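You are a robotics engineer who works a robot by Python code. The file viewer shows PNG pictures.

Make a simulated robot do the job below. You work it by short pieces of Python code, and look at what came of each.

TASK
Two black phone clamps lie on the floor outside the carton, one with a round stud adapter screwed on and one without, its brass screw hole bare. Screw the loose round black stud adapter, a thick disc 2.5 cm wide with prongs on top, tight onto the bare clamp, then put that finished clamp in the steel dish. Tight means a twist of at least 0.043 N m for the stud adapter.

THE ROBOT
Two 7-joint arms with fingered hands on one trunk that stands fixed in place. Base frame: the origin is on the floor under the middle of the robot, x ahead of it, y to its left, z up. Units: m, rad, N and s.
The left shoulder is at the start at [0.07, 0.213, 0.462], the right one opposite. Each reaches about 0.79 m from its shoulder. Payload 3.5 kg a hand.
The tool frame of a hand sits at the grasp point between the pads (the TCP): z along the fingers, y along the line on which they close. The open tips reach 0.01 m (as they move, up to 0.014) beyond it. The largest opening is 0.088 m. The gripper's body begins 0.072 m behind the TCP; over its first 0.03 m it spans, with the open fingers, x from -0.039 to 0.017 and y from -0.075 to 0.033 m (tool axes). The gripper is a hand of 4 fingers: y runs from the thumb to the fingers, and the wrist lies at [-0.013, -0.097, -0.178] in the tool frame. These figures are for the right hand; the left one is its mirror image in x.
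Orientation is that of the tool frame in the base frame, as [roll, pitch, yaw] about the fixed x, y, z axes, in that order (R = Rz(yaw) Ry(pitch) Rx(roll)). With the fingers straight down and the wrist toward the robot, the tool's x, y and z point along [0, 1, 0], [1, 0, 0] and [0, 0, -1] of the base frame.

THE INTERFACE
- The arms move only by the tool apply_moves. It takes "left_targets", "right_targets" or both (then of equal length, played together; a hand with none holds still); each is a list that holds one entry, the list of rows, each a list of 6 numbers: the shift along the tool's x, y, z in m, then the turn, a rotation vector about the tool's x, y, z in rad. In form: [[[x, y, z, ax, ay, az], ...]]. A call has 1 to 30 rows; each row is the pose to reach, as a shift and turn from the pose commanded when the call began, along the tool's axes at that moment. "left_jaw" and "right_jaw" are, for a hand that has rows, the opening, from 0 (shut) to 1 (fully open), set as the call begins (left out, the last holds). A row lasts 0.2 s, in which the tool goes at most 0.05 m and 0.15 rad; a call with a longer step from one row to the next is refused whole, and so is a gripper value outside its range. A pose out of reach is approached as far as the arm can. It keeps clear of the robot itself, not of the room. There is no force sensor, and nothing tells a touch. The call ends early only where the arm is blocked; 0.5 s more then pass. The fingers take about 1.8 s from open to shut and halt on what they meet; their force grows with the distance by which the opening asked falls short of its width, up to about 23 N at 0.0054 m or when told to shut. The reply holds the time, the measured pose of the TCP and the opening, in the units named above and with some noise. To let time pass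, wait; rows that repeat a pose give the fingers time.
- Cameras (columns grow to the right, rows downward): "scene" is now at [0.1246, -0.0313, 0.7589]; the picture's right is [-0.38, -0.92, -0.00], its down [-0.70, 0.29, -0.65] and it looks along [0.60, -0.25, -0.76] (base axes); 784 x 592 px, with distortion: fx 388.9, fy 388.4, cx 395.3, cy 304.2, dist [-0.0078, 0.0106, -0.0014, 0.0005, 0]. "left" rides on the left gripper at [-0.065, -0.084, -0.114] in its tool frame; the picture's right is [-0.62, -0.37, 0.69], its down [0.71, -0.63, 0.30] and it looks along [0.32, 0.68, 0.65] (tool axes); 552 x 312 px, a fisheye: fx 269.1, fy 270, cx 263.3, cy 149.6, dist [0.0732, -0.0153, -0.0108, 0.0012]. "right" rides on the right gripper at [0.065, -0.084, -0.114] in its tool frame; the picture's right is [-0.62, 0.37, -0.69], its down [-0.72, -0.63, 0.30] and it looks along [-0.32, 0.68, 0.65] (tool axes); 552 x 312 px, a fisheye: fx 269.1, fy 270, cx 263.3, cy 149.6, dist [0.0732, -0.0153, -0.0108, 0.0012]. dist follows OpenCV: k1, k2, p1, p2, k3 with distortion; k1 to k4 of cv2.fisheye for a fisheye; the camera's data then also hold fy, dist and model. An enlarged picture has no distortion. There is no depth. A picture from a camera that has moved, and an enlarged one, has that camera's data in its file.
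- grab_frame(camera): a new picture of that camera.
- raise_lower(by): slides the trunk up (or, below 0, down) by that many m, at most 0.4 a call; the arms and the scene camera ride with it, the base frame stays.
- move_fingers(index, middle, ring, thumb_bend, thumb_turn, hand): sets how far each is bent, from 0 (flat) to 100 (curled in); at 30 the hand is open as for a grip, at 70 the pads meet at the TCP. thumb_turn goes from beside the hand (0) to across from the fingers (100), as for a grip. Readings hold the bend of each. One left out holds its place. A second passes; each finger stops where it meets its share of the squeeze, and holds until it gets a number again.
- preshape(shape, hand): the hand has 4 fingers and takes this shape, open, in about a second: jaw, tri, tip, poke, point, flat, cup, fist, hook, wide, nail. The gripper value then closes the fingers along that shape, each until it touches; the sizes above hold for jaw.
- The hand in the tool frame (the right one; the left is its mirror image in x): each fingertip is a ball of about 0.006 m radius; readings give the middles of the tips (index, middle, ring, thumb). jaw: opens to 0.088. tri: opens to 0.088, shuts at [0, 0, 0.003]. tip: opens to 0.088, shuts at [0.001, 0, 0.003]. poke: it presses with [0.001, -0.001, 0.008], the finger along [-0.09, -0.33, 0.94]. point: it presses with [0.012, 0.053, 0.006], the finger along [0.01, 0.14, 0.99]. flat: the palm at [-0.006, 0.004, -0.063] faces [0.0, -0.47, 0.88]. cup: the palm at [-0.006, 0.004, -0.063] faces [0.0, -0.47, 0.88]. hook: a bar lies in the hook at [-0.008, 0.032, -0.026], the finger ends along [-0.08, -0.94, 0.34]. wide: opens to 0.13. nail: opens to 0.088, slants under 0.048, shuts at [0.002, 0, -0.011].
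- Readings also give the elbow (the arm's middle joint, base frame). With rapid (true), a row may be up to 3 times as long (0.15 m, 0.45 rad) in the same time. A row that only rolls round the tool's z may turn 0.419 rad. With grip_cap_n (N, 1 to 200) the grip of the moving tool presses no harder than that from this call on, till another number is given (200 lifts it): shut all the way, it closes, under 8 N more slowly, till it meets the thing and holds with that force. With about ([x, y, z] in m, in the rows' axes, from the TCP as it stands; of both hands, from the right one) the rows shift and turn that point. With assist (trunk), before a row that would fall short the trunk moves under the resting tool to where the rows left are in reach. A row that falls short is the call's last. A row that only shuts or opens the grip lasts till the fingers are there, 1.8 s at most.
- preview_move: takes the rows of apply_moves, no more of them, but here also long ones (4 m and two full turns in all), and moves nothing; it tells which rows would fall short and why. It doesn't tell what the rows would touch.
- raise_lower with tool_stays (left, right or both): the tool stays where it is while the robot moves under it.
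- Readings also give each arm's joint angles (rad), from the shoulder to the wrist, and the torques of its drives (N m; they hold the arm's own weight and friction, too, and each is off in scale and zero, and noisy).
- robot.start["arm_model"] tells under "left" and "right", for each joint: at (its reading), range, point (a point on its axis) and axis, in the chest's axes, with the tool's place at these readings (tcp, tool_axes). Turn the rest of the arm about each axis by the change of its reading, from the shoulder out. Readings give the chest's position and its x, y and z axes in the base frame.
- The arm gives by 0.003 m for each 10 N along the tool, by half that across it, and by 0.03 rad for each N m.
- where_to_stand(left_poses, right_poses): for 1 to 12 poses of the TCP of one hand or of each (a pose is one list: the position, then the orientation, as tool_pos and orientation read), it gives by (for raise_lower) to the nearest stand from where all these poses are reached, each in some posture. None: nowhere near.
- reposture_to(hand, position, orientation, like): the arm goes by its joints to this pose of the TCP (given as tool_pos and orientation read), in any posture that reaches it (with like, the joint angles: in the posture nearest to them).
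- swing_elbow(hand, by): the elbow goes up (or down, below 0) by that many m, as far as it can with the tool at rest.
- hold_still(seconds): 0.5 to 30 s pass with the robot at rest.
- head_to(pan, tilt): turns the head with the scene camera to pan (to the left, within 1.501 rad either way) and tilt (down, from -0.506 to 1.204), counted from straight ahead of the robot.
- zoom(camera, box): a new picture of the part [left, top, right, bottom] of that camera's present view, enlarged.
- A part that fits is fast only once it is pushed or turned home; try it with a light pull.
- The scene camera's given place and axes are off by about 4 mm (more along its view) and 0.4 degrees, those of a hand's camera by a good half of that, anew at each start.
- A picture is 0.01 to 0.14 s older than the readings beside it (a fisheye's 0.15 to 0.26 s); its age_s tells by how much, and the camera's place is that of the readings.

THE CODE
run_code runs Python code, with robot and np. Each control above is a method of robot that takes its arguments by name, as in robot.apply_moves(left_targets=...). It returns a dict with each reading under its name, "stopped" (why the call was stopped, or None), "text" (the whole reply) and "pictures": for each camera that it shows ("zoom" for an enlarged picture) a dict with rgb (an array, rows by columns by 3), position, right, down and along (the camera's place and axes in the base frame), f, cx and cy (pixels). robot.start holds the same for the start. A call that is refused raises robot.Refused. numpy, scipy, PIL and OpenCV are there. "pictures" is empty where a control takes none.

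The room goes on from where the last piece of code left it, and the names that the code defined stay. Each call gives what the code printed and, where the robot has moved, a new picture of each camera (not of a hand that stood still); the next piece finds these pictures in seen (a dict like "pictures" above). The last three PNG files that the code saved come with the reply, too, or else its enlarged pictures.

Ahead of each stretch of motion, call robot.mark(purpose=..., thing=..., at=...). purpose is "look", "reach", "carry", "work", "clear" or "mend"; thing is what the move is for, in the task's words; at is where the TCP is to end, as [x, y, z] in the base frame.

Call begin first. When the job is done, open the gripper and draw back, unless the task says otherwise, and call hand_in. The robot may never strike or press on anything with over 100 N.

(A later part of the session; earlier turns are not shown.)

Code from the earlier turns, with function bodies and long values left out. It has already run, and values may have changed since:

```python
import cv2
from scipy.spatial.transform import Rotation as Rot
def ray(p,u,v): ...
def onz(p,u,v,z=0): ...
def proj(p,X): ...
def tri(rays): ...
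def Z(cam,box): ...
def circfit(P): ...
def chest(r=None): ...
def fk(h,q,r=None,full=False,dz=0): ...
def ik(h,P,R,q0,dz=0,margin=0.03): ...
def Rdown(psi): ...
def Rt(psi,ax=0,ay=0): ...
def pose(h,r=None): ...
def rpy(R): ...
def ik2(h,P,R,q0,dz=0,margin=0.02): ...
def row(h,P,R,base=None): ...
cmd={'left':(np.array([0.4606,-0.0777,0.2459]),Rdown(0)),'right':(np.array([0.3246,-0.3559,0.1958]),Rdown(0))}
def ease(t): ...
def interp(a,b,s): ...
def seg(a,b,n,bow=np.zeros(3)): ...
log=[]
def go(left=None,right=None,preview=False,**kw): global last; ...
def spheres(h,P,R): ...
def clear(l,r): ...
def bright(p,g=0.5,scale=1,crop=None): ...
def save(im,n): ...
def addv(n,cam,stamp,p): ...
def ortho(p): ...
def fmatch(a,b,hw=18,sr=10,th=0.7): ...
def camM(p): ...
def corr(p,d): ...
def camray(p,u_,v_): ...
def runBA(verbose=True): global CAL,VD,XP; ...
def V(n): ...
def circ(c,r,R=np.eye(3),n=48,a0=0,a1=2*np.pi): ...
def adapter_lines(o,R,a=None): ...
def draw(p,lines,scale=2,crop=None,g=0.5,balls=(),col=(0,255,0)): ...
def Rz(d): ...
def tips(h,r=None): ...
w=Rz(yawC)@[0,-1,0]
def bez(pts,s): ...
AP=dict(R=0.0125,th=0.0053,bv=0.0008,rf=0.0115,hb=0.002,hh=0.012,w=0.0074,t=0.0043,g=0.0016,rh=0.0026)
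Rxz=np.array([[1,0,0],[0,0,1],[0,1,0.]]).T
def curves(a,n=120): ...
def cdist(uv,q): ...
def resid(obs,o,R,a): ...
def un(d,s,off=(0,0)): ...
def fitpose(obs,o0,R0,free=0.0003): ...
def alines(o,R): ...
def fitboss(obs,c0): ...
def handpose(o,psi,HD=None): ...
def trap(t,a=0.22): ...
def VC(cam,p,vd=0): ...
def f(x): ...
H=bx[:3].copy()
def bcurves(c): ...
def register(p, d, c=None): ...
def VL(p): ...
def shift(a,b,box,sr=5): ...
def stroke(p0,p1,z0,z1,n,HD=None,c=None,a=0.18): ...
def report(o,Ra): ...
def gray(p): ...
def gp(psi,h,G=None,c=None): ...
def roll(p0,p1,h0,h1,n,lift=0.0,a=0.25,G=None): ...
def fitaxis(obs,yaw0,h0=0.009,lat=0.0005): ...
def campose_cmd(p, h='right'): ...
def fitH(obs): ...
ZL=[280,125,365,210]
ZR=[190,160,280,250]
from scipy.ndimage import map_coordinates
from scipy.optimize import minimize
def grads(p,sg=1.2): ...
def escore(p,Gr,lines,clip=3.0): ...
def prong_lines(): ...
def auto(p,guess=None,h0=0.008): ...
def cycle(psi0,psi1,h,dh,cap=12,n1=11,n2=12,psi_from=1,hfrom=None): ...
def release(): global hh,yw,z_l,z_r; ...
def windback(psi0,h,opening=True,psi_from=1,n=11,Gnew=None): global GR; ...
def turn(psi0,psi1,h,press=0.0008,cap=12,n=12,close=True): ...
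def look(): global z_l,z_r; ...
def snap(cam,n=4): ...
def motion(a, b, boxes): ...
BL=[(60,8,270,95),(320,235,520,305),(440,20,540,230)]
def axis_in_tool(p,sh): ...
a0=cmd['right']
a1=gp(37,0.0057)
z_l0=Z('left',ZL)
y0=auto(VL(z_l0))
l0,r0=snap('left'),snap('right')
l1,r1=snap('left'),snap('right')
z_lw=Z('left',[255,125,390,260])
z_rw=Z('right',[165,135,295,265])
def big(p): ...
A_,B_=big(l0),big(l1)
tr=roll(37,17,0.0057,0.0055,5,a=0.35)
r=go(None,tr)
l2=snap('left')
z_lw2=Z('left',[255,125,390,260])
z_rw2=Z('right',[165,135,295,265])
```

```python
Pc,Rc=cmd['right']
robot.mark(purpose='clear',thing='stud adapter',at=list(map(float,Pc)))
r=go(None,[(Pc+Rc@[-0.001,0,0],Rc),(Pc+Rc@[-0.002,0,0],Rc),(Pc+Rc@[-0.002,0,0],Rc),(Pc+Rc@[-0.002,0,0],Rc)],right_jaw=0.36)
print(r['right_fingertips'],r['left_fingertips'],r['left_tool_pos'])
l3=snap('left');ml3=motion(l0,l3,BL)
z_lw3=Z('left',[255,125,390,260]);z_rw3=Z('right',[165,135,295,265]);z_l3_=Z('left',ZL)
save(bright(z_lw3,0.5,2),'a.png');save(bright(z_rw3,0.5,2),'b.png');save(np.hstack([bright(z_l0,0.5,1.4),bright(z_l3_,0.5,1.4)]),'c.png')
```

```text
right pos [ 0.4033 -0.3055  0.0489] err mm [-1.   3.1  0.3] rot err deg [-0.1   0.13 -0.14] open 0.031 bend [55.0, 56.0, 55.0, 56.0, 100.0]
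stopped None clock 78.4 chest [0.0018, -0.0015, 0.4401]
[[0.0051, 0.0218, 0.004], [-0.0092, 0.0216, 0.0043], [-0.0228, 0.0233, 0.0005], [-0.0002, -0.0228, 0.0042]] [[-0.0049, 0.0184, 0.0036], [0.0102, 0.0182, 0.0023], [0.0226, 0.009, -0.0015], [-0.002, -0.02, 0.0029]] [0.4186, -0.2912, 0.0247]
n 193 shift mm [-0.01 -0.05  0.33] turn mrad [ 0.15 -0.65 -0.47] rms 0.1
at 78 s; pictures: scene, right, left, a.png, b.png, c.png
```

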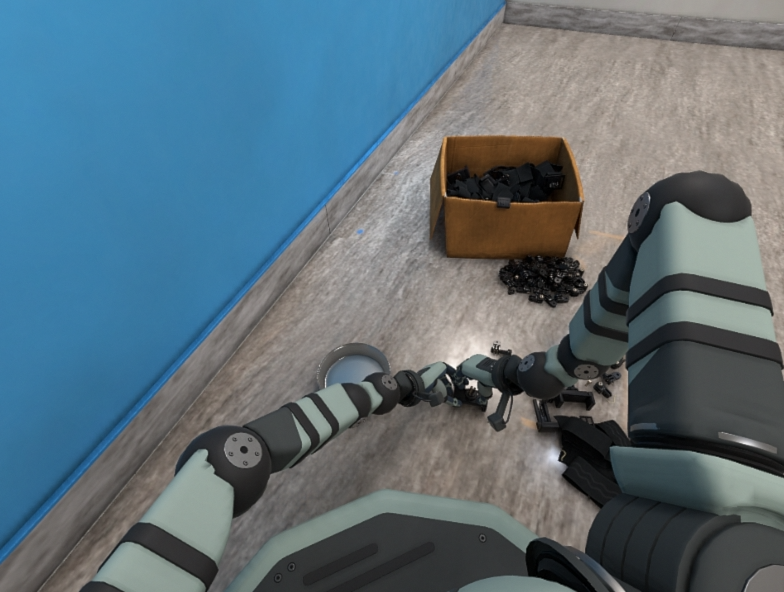

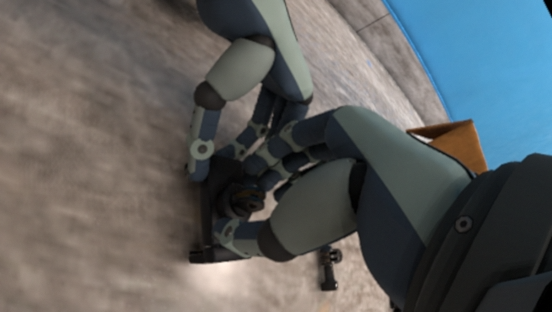

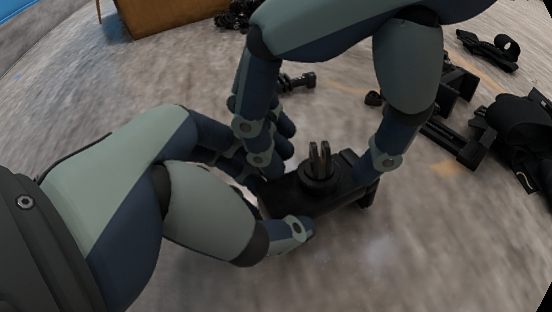

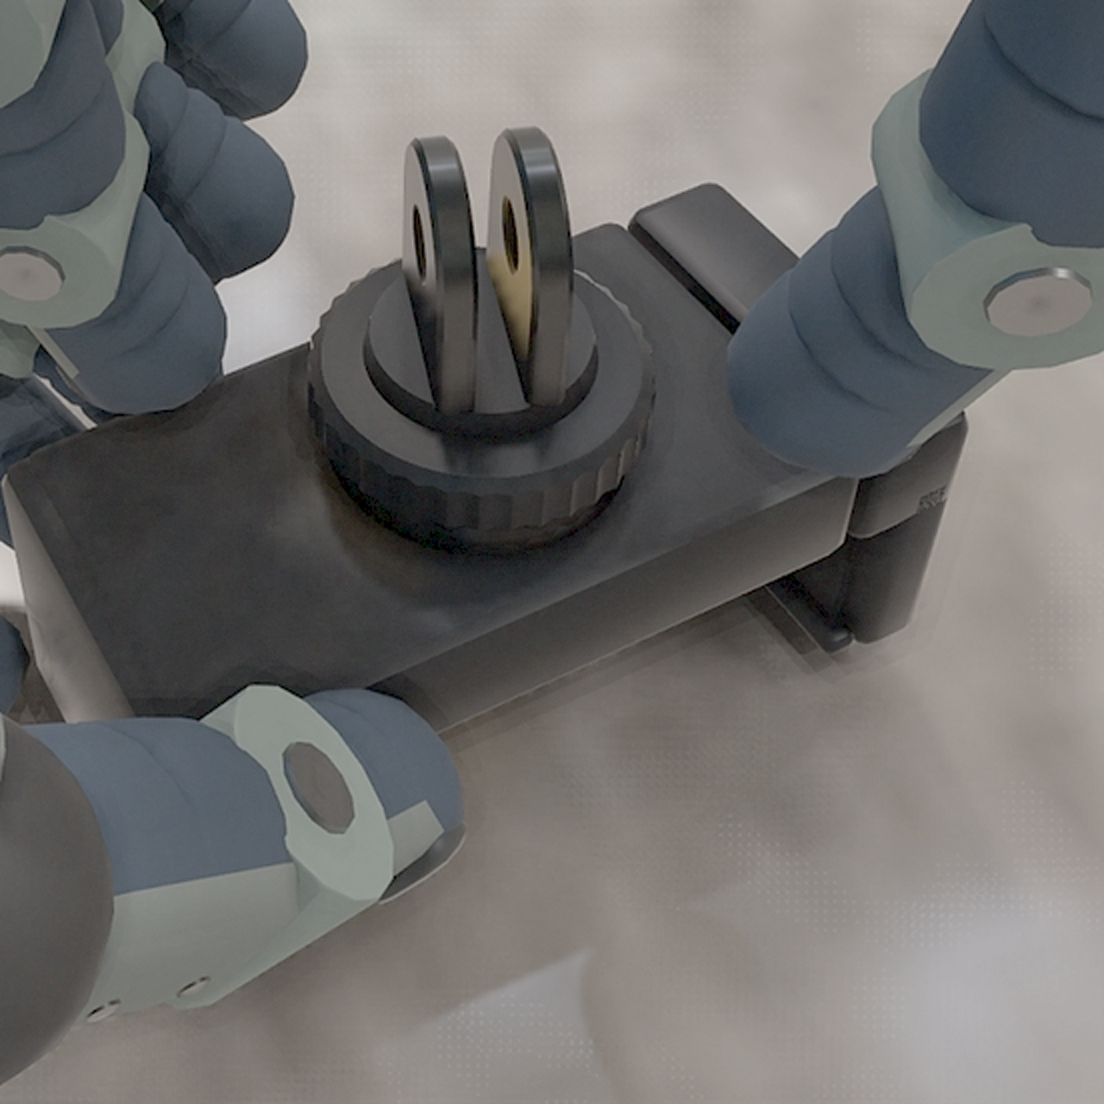

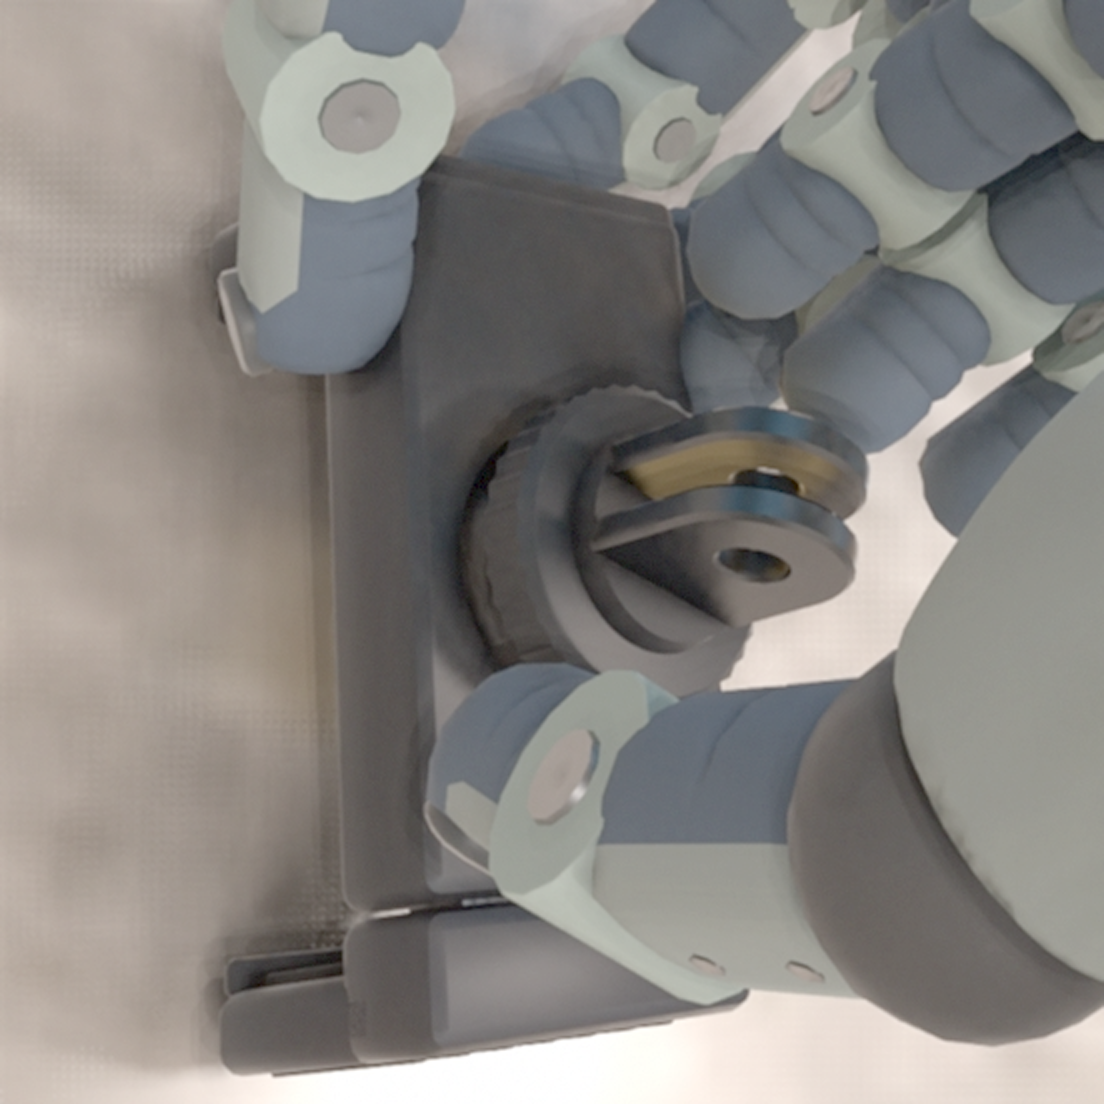

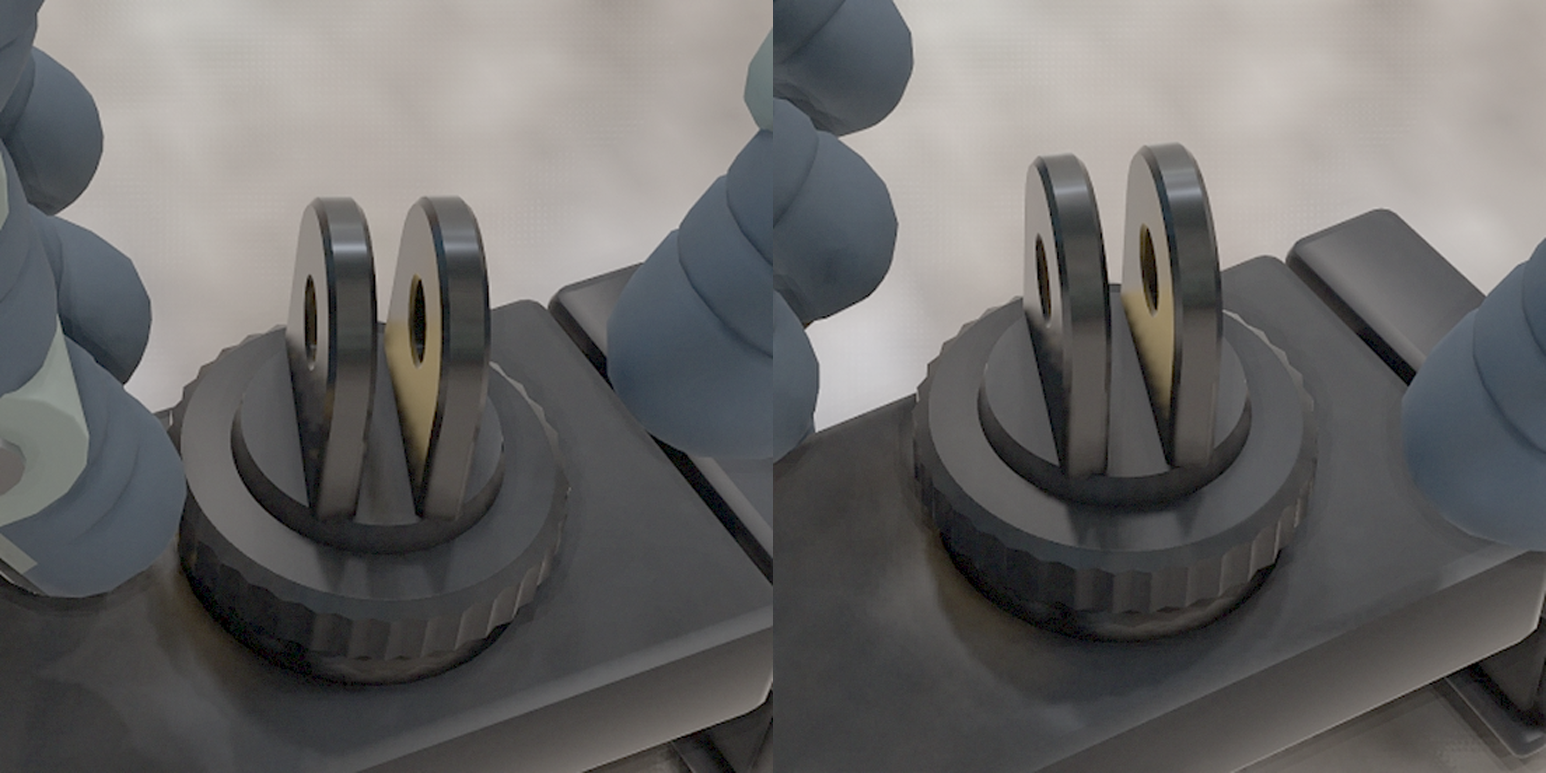

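```python
TT,GG=abs(AP['t']),abs(AP['g'])
def inside(X,m=0.0003):
    x,y,z=X[...,0],np.abs(X[...,1]),X[...,2]
    pr_=(y>GG+m)&(y<TT-m)&(z>0)&(((np.abs(x)<AP['w']-m)&(z<AP['hh']))|(x*x+(z-AP['hh'])**2<(AP['w']-m)**2))
    r2=X[...,0]**2+X[...,1]**2
    return pr_|((r2<(AP['R']-m)**2)&(z<-m)&(z>-AP['th']+m))|((r2<0.008**2)&(z>-0.001)&(z<0.002-m))
def model_pts():
    L=prong_lines()+[circ([0,0,-AP['th']],AP['R'],n=90),circ([0,0,-AP['bv']],AP['R'],n=90),circ([0,0,0],AP['rf'],n=60),circ([0,0,0.002],0.0084,n=50),circ([0,0,0],0.0085,n=50)]
    for y in (TT,GG,-GG,-TT): L.append(circ([0,y,AP['hh']],0.0026,Rxz,16))
    Pts=np.vstack(L);T=np.vstack([np.gradient(l,axis=0) for l in L]);return Pts,T/np.linalg.norm(T,axis=1,keepdims=True)
MP,MT=model_pts()
def vis(p,o,R):
    c=R.T@(p['position']-o);d=c-MP;d/=np.linalg.norm(d,axis=1,keepdims=True)
    return ~inside(MP[:,None]+d[:,None]*np.arange(0.0004,0.03,0.0003)[None,:,None]).any(1)
def pin(p,X):
    C=(X-p['position'])@camM(p);return np.c_[p['cx']+p['f']*C[:,0]/C[:,2],p['cy']+p['f']*C[:,1]/C[:,2]]
def sc6(p,G,o,R,m):
    uv=pin(p,o+MP[m]@R.T);t=pin(p,o+(MP[m]+1e-4*MT[m])@R.T)-uv;t/=np.linalg.norm(t,axis=1,keepdims=True)+1e-9
    a=map_coordinates(G[0],uv[:,::-1].T,order=1);b=map_coordinates(G[1],uv[:,::-1].T,order=1)
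    return np.tanh(np.abs(a*t[:,1]-b*t[:,0])/2.0).mean()
rng=np.random.default_rng(0)
def fit6(p,o0,R0,tries=14):
    G2,G1=grads(p,2.0),grads(p,0.9);res_=[]
    S=np.r_[[0.001]*3,[np.radians(3)]*3]
    for k in range(tries):
        x=rng.normal(size=6)*(0.6 if k else 0)
        for G,st in ((G2,0.5),(G1,0.15)):
            ps=lambda x:(o0+x[:3]*S[:3],Rot.from_rotvec(x[3:]*S[3:]).as_matrix()@R0)
            m=vis(p,*ps(x))
            s=minimize(lambda x:-sc6(p,G,*ps(x),m),x,method='Nelder-Mead',options=dict(initial_simplex=np.vstack([x,x+st*np.eye(6)]),xatol=0.005,fatol=1e-4,maxfev=900));x=s.x
        res_.append((-s.fun,)+ps(x))
    res_.sort(key=lambda t:-t[0]);return res_
def fitline(p,a,b,hw=6):
    G=grads(p,0.9);a=np.array(a,float);b=np.array(b,float);t=(b-a)/np.linalg.norm(b-a);n=np.array([-t[1],t[0]]);s=np.linspace(0,1,80)[:,None]
    def f(x):
        uv=(a+n*x[0])*(1-s)+(b+n*x[1])*s;return abs((map_coordinates(G[0],uv[:,::-1].T,order=1)*n[0]+map_coordinates(G[1],uv[:,::-1].T,order=1)*n[1]).mean())
    g=np.arange(-hw,hw+.1,0.25);_,i,j=max((f((i,j)),i,j) for i in g for j in g);return a+n*i,b+n*j
def relyaw(p,o0,R0,lines):
    rs=fit6(p,o0,R0);Ls=[fitline(p,*l) for l in lines]
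    for sc,o,R in rs[:3]:
        out=[]
        for a,b in Ls:
            n=np.cross(ray(p,*a)[1],ray(p,*b)[1]);d=np.cross(n,R[:,2]);d=R.T@d
            out.append(round((90-np.degrees(np.arctan2(d[1],d[0]))+90)%180-90,1))
        print('  score',round(sc,3),'pos',((o-H)*1000).round(1),'axis',R[:,2].round(3),'yaw',round(np.degrees(np.arctan2(R[1,0],R[0,0])),1),'normal vs clamp edge',out)
    sc,o,R=rs[0];im=bright(p,0.5,1.4).copy()
    for q in pin(p,o+MP[vis(p,o,R)]@R.T): cv2.circle(im,tuple(((q+0.5)*1.4).astype(int).tolist()),1,(0,255,0),-1)
    for a,b in Ls: cv2.line(im,tuple((a*1.4).astype(int).tolist()),tuple((b*1.4).astype(int).tolist()),(255,0,0),1)
    return im,o,R
def k(l,s): return [tuple(np.array(q)/s for q in x) for x in l]
print('before');i0,o0_,R0_=relyaw(VL(z_l0),H+[-0.0006,0,0.006],Rz(119.6),k([((400,757),(760,628))],1.4))
print('squeezed');i1,_,_=relyaw(VL(z_lw),H+[0,0.0015,0.006],Rz(113),k([((430,763),(780,645))],2))
print('now');i3,o3,R3=relyaw(VL(z_lw3),H+[0.0015,-0.001,0.009],Rot.from_rotvec(np.radians(5)*w*-1).as_matrix()@Rz(121) if False else Rz(121),k([((470,716),(760,590)),((130,415),(300,345))],2))
print('now, close');i4,o4,R4_=relyaw(VL(z_l3_),o3,R3,k([((1160-773,762),(1470-773,665))],1.4))
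save(np.hstack([i0,i1]),'a.png');save(np.hstack([i3,i4]),'b.png')
```

```text
before
  score 0.682 pos [-0.8  0.1  6. ] axis [-0.006  0.01   1.   ] yaw 119.4 normal vs clamp edge [np.float64(-21.6)]
  score 0.681 pos [-0.8  0.1  5.9] axis [-0.005  0.006  1.   ] yaw 119.5 normal vs clamp edge [np.float64(-21.6)]
  score 0.68 pos [-0.8  0.   5.8] axis [-0.003 -0.     1.   ] yaw 119.6 normal vs clamp edge [np.float64(-21.6)]
squeezed
  score 0.63 pos [-0.5  2.2  6.6] axis [0.061 0.07  0.996] yaw 113.2 normal vs clamp edge [np.float64(-24.8)]
  score 0.627 pos [-0.2  2.   6.5] axis [0.043 0.083 0.996] yaw 113.1 normal vs clamp edge [np.float64(-25.1)]
  score 0.625 pos [-0.4  2.3  6.8] axis [0.05  0.072 0.996] yaw 113.3 normal vs clamp edge [np.float64(-24.9)]
now
  score 0.769 pos [ 1.3 -0.1  8.7] axis [0.069 0.011 0.998] yaw 123.3 normal vs clamp edge [np.float64(-21.7), np.float64(-23.3)]
  score 0.768 pos [ 1.4 -0.3  8.3] axis [0.073 0.003 0.997] yaw 123.4 normal vs clamp edge [np.float64(-21.7), np.float64(-23.3)]
  score 0.768 pos [ 1.3 -0.2  8.5] axis [0.068 0.014 0.998] yaw 123.4 normal vs clamp edge [np.float64(-21.5), np.float64(-23.1)]
now, close
  score 0.719 pos [ 1.4 -0.4  8.3] axis [0.069 0.004 0.998] yaw 123.1 normal vs clamp edge [np.float64(-15.9)]
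  score 0.718 pos [ 1.4 -0.3  8.4] axis [0.069 0.005 0.998] yaw 123.0 normal vs clamp edge [np.float64(-15.9)]
  score 0.718 pos [ 1.4 -0.3  8.4] axis [0.069 0.005 0.998] yaw 123.0 normal vs clamp edge [np.float64(-16.0)]
at 78 s; pictures: a.png, b.png
```

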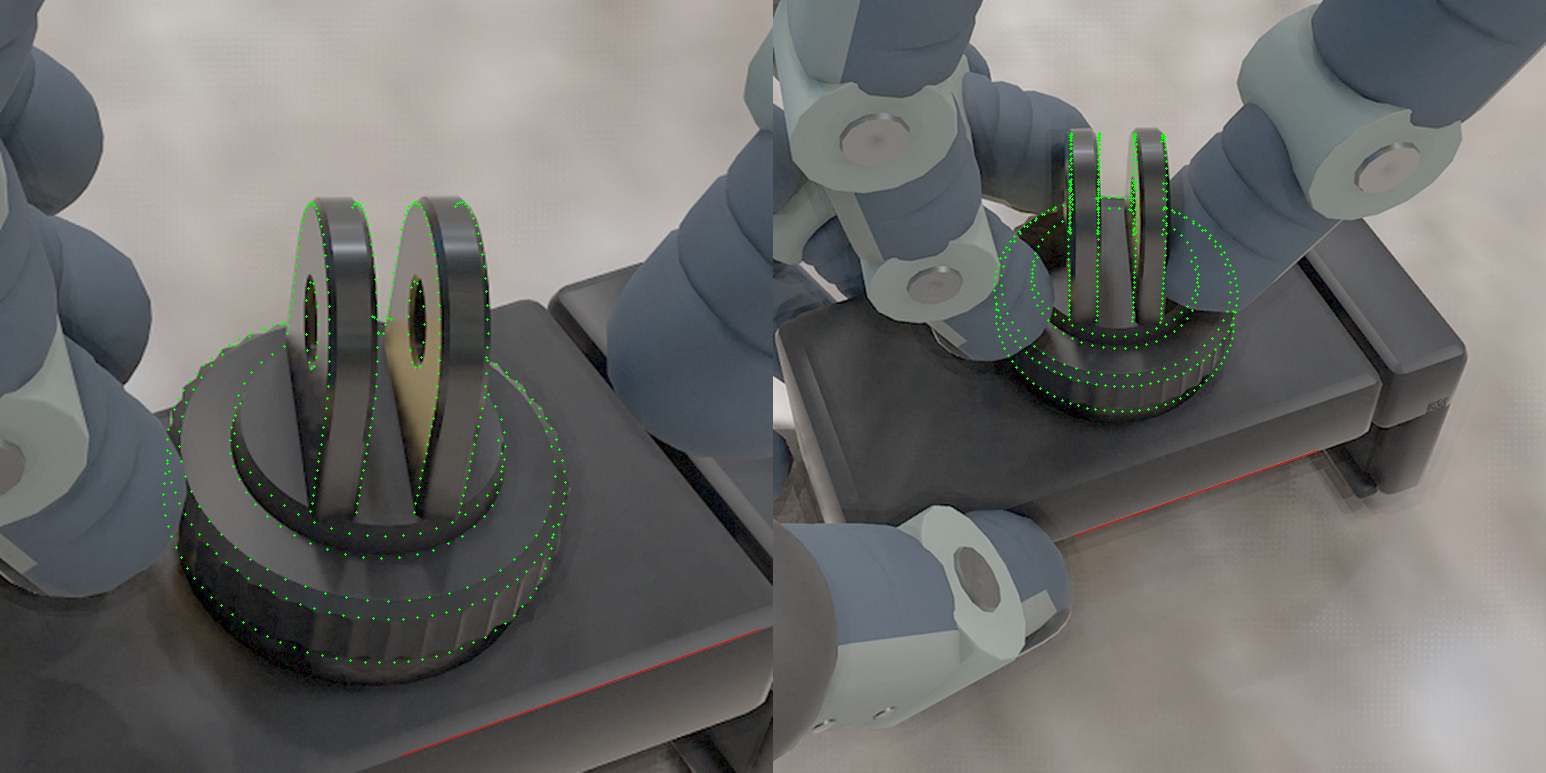

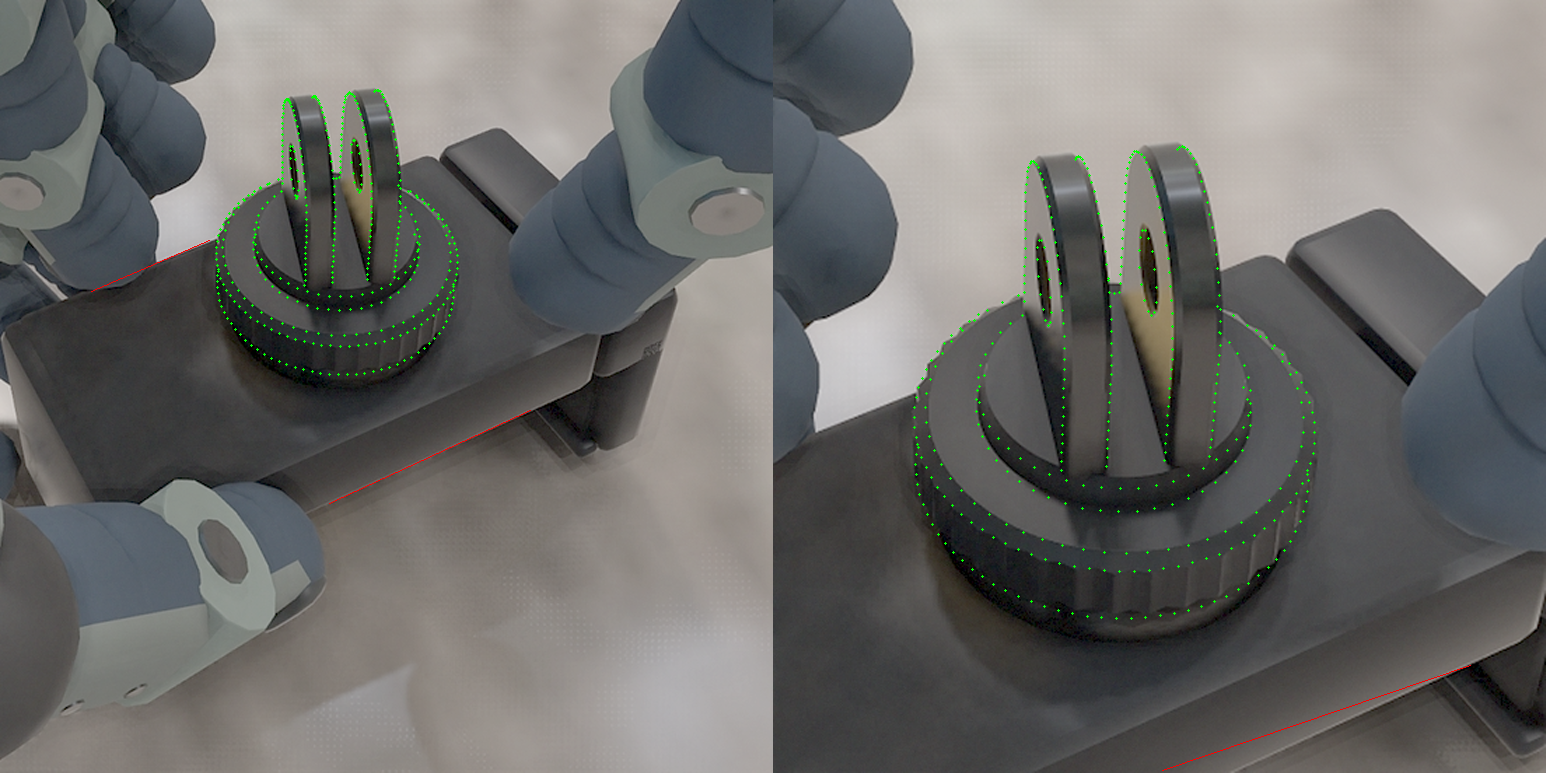

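```python
print('now, close');i4,o4,R4_=relyaw(VL(z_l3_),o3,R3,k([((1060-773,742),(1500-773,562))],1.4))
a0=cmd['right'];AX=H+[0.0026,-0.0017,0];GR=np.array([-0.0048,-0.0005,0.0125]);a1=gp(39,0.008)
tr=[interp(a0,a1,s) for s in (0.2,0.55,0.87,1)]
robot.mark(purpose='mend',thing='stud adapter (tighten again after the finger slipped)',at=list(map(float,a1[0])))
r=go(None,tr)
z_rp=Z('right',ZR);z_lp=Z('left',[255,125,390,260])
P,R=pose('right');rs=fit6(VC('right',z_rp),o3,R3,tries=10)
for sc,o,Rr in rs[:3]: print(round(sc,3),'prong centre in tool',(R.T@(o+0.0117*Rr[:,2]-P)*1000).round(1),'normal',np.degrees(np.arctan2(Rr[1,0],Rr[0,0]))-90)
print('by left camera',(R.T@(o3+0.0117*R3[:,2]-P)*1000).round(1))
save(np.hstack([i4,draw(VC('right',z_rp),alines(rs[0][1],rs[0][2]),1.4,balls=tips('right'))]),'a.png')
```

```text
now, close
  score 0.72 pos [ 1.4 -0.3  8.3] axis [0.07  0.002 0.998] yaw 123.0 normal vs clamp edge [np.float64(-21.6)]
  score 0.718 pos [ 1.4 -0.3  8.4] axis [0.069 0.005 0.998] yaw 123.0 normal vs clamp edge [np.float64(-21.6)]
  score 0.717 pos [ 1.4 -0.3  8.3] axis [0.069 0.002 0.998] yaw 123.0 normal vs clamp edge [np.float64(-21.6)]
right pos [ 0.4015 -0.3068  0.0503] err mm [-0.8  0.3 -0.8] rot err deg [-0.02  0.39 -0.08] open 0.0304 bend [56.0, 56.0, 55.0, 56.0, 100.0]
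stopped None clock 79.7 chest [0.0019, -0.0015, 0.4401]
0.629 prong centre in tool [-2.2  0.  -1. ] normal 29.077110308111983
0.625 prong centre in tool [-2.2  0.3 -0.7] normal 30.887085637222384
0.623 prong centre in tool [-2.1  0.1 -0.9] normal 30.90692773910085
by left camera [-3.9  0.7 -0.7]
at 80 s; pictures: scene, right, a.png
```

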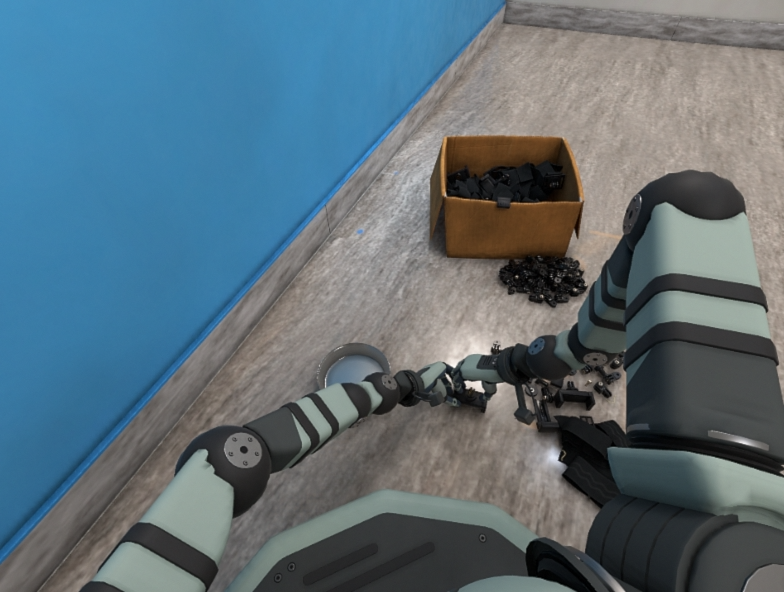

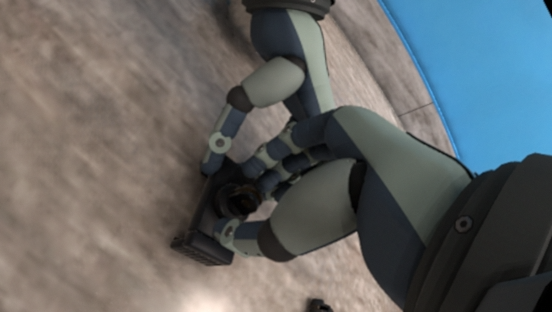

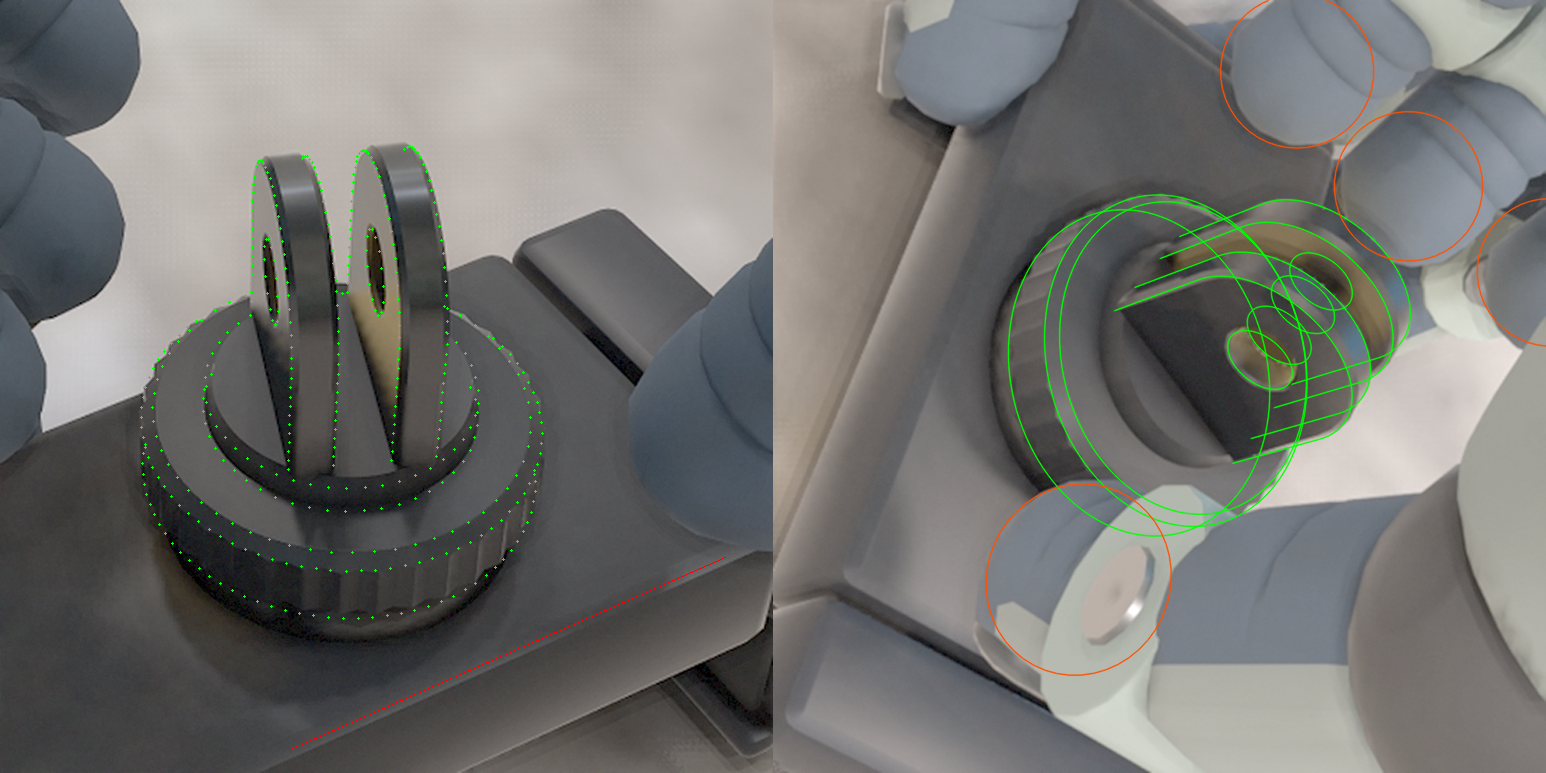

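```python
Pc,Rc=cmd['right']
r=go(None,[(Pc+Rc@[0.0014,0,0],Rc)])
l0b=snap('left');tq0=(r['left_joint torques'],r['right_joint torques'])
robot.mark(purpose='work',thing='stud adapter (tighten)',at=list(map(float,cmd['right'][0])))
r=robot.move_fingers(middle=85,thumb_bend=85,hand='right');last=r;log.append(r)
print(r['right_bend'],r['right_fingertips'],r['left_fingertips'])
print(np.array(r['left_joint torques'])-tq0[0],np.array(r['right_joint torques'])-tq0[1])
l4=snap('left');motion(l0b,l4,BL)
z_lw4=Z('left',[255,125,390,260]);z_rw4=Z('right',[165,135,295,265]);z_l4_=Z('left',ZL)
save(bright(z_lw4,0.5,2),'a.png');save(bright(z_rw4,0.5,2),'b.png');save(bright(z_l4_,0.5,1.4),'c.png')
```

```text
right pos [ 0.4003 -0.3047  0.0506] err mm [-1.1  1.3 -0.5] rot err deg [-0.15  0.37 -0.2 ] open 0.0304 bend [56.0, 56.0, 55.0, 56.0, 100.0]
stopped None clock 80.2 chest [0.0018, -0.0015, 0.4401]
[56.0, 64.0, 55.0, 75.0, 100.0] [[0.0049, 0.0208, 0.0039], [-0.0078, 0.0156, 0.0004], [-0.0228, 0.0233, 0.0005], [0.0032, 0.0019, -0.0024]] [[-0.005, 0.0182, 0.004], [0.0086, 0.0202, 0.0033], [0.0229, 0.0092, -0.0002], [0.0022, -0.0197, 0.0023]]
[-1.63 -2.13 -0.16  1.12  0.04 -0.46  0.02] [ 0.06  0.69  0.81 -0.77 -0.63  0.12  0.11]
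n 184 shift mm [2.04 1.64 0.96] turn mrad [ 0.05 -0.74  0.99] rms 0.23
at 81 s; pictures: scene, right, a.png, b.png, c.png
```

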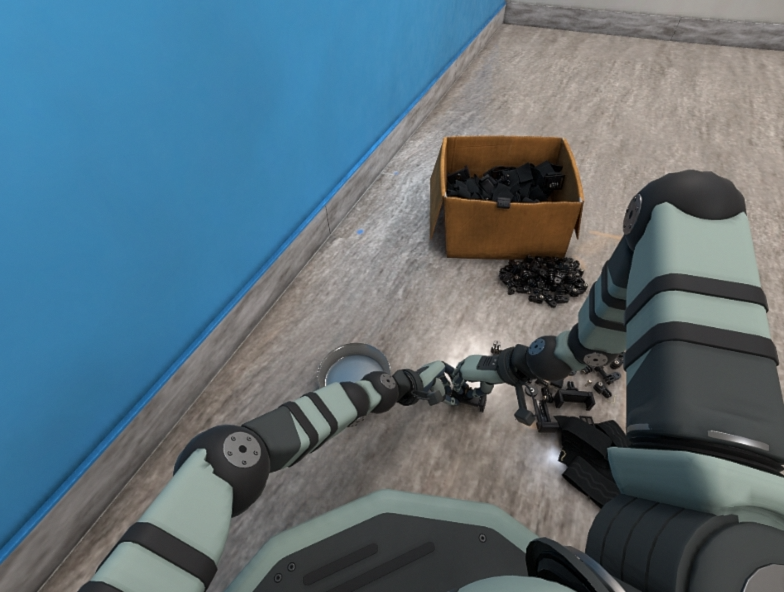

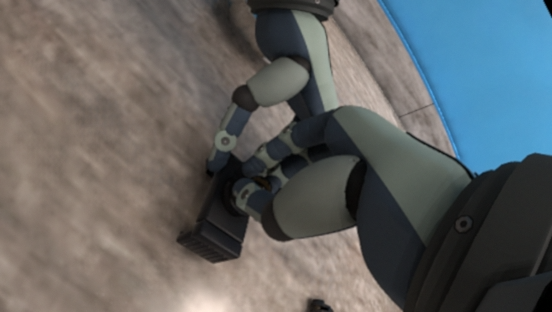

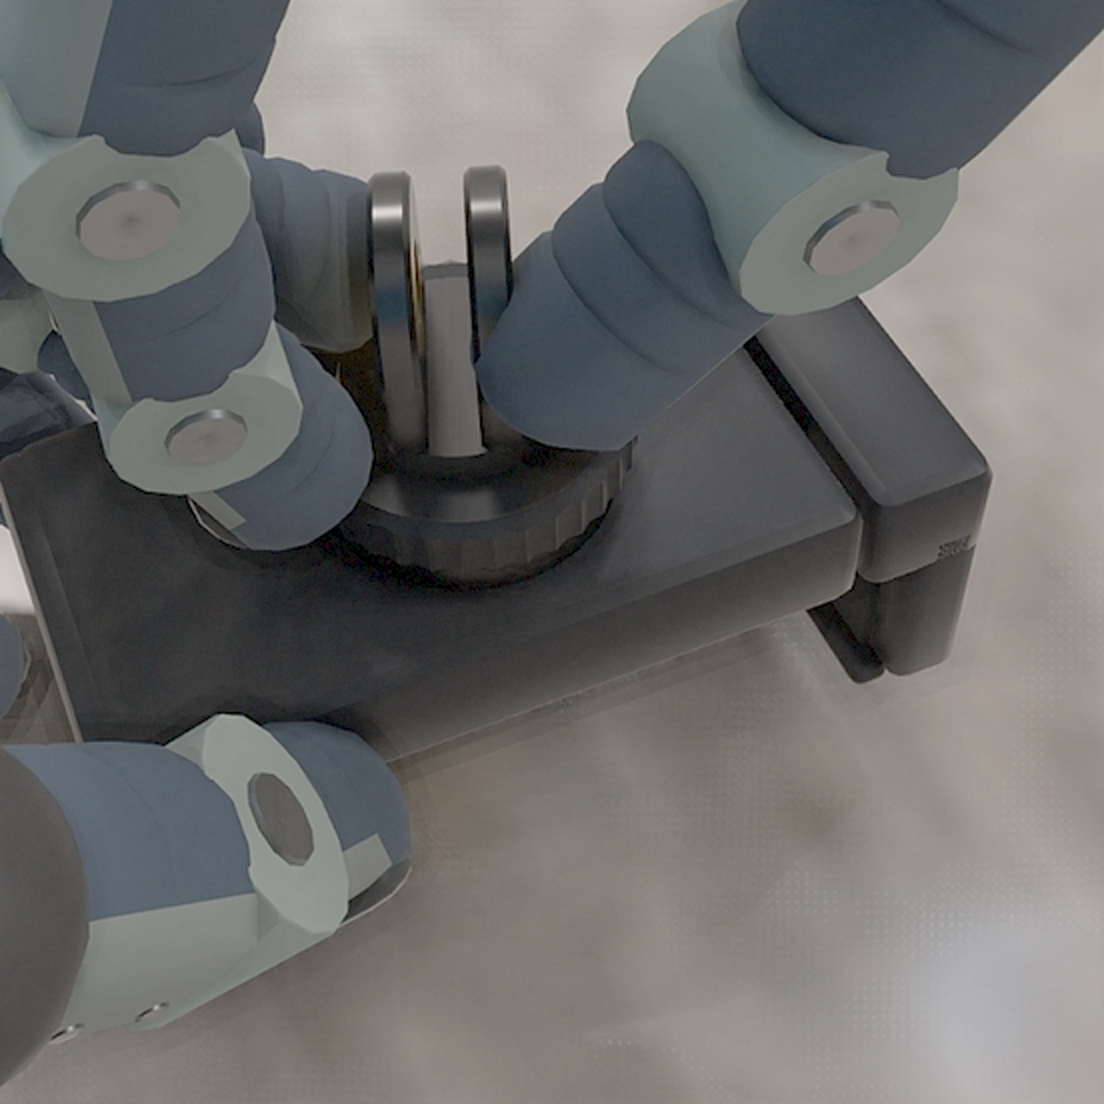

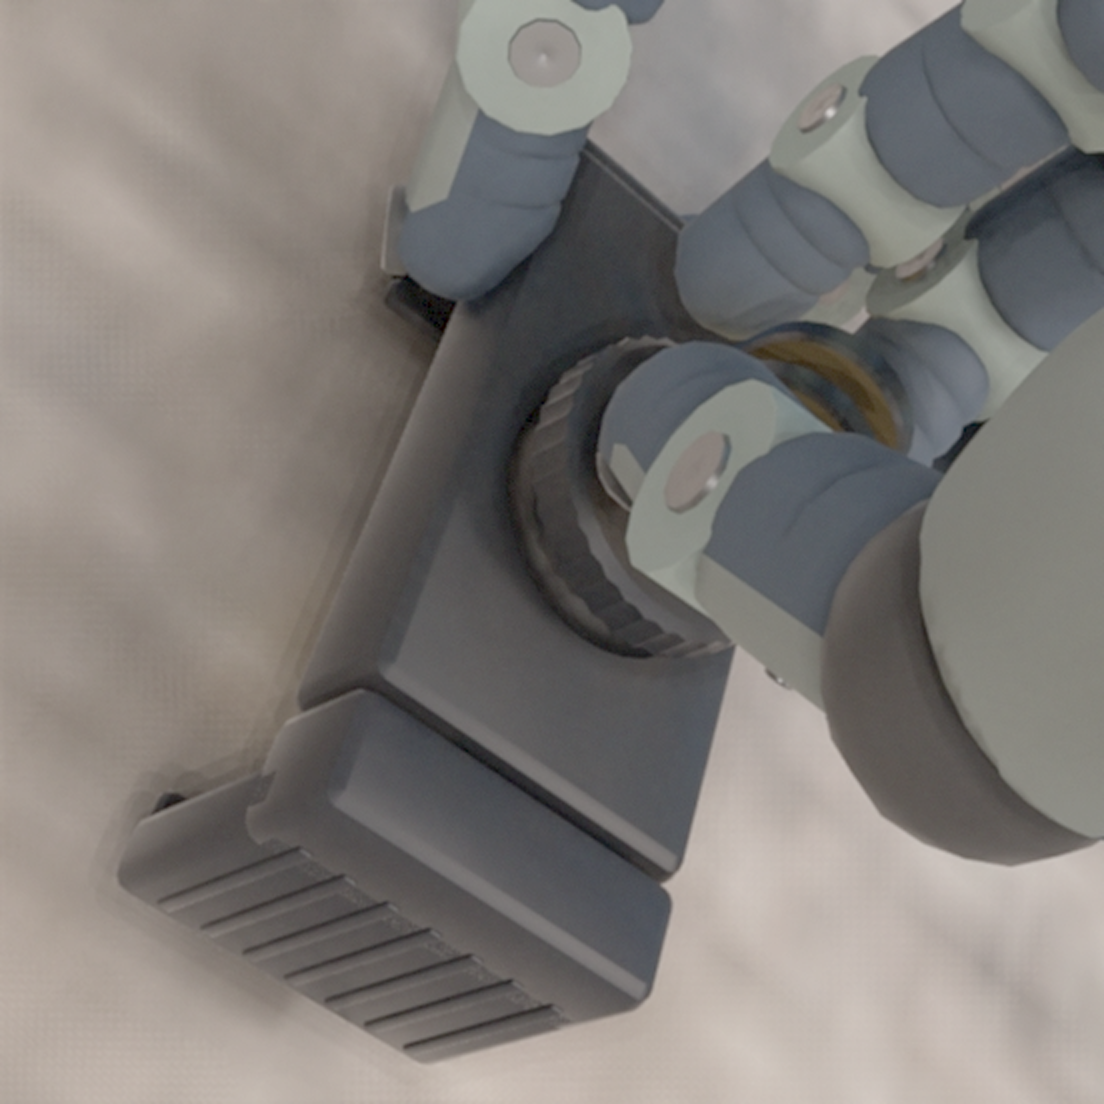

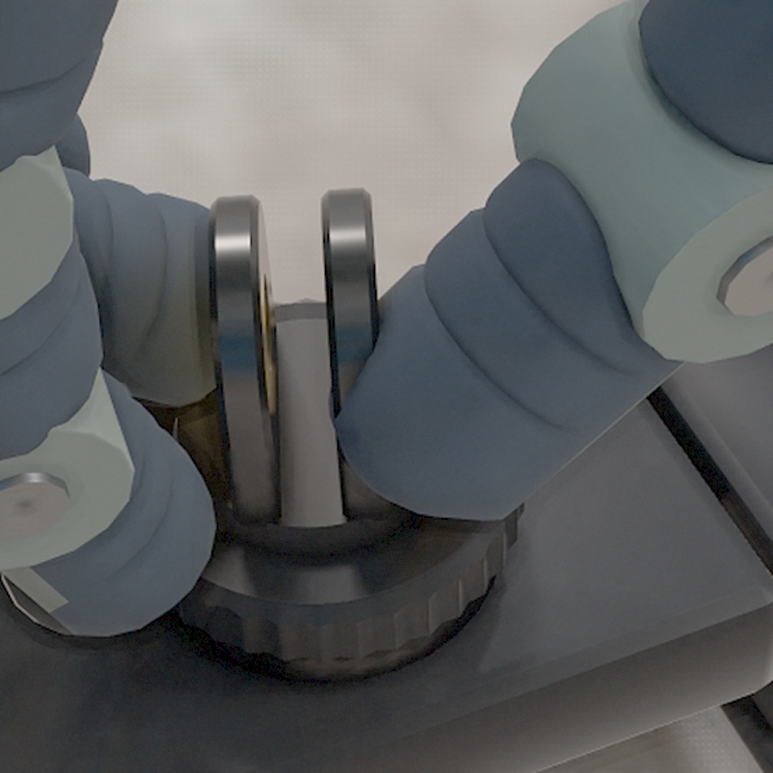

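```python
Rg=Rot.from_rotvec(np.cross([0,0,1],[0.11,0.08,0.99])).as_matrix()@Rz(109)
i5,o5,R5_=relyaw(VL(z_lw4),H+[0.001,0.002,0.008],Rg,k([((420,745),(790,618))],2))
i6,o6,R6_=relyaw(VL(z_l4_),o5,R5_,k([((560,762),(755,694))],1.4))
save(np.hstack([i5,i6]),'a.png')
def jac(h,q):
    P0,R0=fk(h,q);J=[]
    for i in range(7):
        d=np.array(q,float);d[i]+=1e-5;P1,R1=fk(h,d);J.append(np.r_[(P1-P0),Rot.from_matrix(R1@R0.T).as_rotvec()]/1e-5)
    return np.array(J).T
for h,t0 in (('left',tq0[0]),('right',tq0[1])):
    J=jac(h,last[h+'_joint angles']);dt=np.array(last[h+'_joint torques'])-t0
    print(h,'force',np.linalg.lstsq(J[:3].T,dt,rcond=None)[0])
```

```text
score 0.601 pos [1.6 3.5 8.7] axis [0.104 0.146 0.984] yaw 116.1 normal vs clamp edge [np.float64(-20.8)]
  score 0.597 pos [1.7 2.4 7.3] axis [0.096 0.177 0.98 ] yaw 116.4 normal vs clamp edge [np.float64(-20.4)]
  score 0.595 pos [1.8 2.2 7. ] axis [0.098 0.177 0.979] yaw 116.4 normal vs clamp edge [np.float64(-20.4)]
  score 0.547 pos [1.3 4.3 9.7] axis [0.116 0.127 0.985] yaw 115.9 normal vs clamp edge [np.float64(-21.2)]
  score 0.543 pos [1.6 3.5 8.7] axis [0.107 0.132 0.986] yaw 116.2 normal vs clamp edge [np.float64(-21.0)]
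  score 0.543 pos [1.6 3.6 8.9] axis [0.107 0.131 0.986] yaw 116.2 normal vs clamp edge [np.float64(-21.0)]
left force [-1.4861 -3.9847 -3.0489]
right force [ 2.5164  0.7162 -2.2991]
at 81 s; pictures: a.png
```

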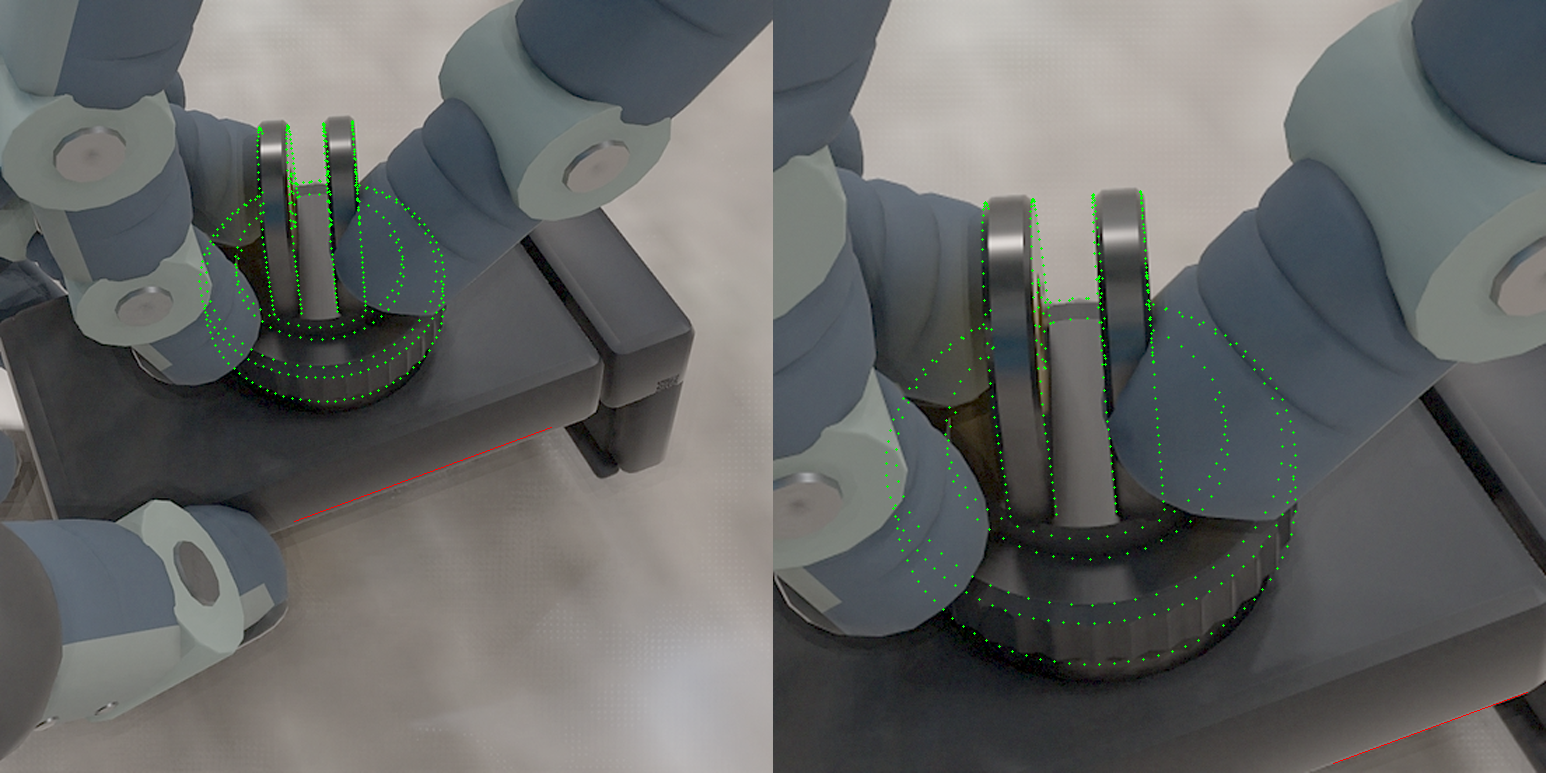

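```python
Pc,Rc=cmd['right'];Pend=np.array([0.39,-0.40,0.17]);n=10
tr=[(Pc,Rc)]*3
for i in range(1,n+1):
    s=ease(i/n);tr.append((bez([Pc,Pc+[0,0,0.06],Pc+[-0.003,-0.02,0.10],Pend],s),Rdown(39-19*s)))
print([clear(cmd['left'],t)[0] for t in tr])
robot.mark(purpose='clear',thing='stud adapter',at=list(map(float,Pend)))
r=go(None,tr,right_jaw=0.42)
print(r['left_fingertips'],r['left_tool_pos'])
z_lw5=Z('left',[255,125,390,260]);z_l5_=Z('left',ZL);z_s5=Z('scene',[420,355,510,430])
save(bright(z_lw5,0.5,2),'a.png');save(bright(z_s5,0.5,1),'b.png')
```

```text
[np.float64(0.009), np.float64(0.009), np.float64(0.009), np.float64(0.011), np.float64(0.017), np.float64(0.032), np.float64(0.046), np.float64(0.065), np.float64(0.086), np.float64(0.107), np.float64(0.125), np.float64(0.139), np.float64(0.144)]
right pos [ 0.3912 -0.4004  0.1677] err mm [ 1.2 -0.4 -2.3] rot err deg [-0.27  0.06 -0.22] open 0.0376 bend [53.0, 53.0, 53.0, 53.0, 100.0]
stopped None clock 85.6 chest [0.0017, -0.0015, 0.4396]
[[-0.005, 0.0182, 0.004], [0.009, 0.0193, 0.0027], [0.0232, 0.0088, 0.0011], [-0.0003, -0.0212, 0.0024]] [0.418, -0.2895, 0.0255]
at 86 s; pictures: scene, right, a.png, b.png
```

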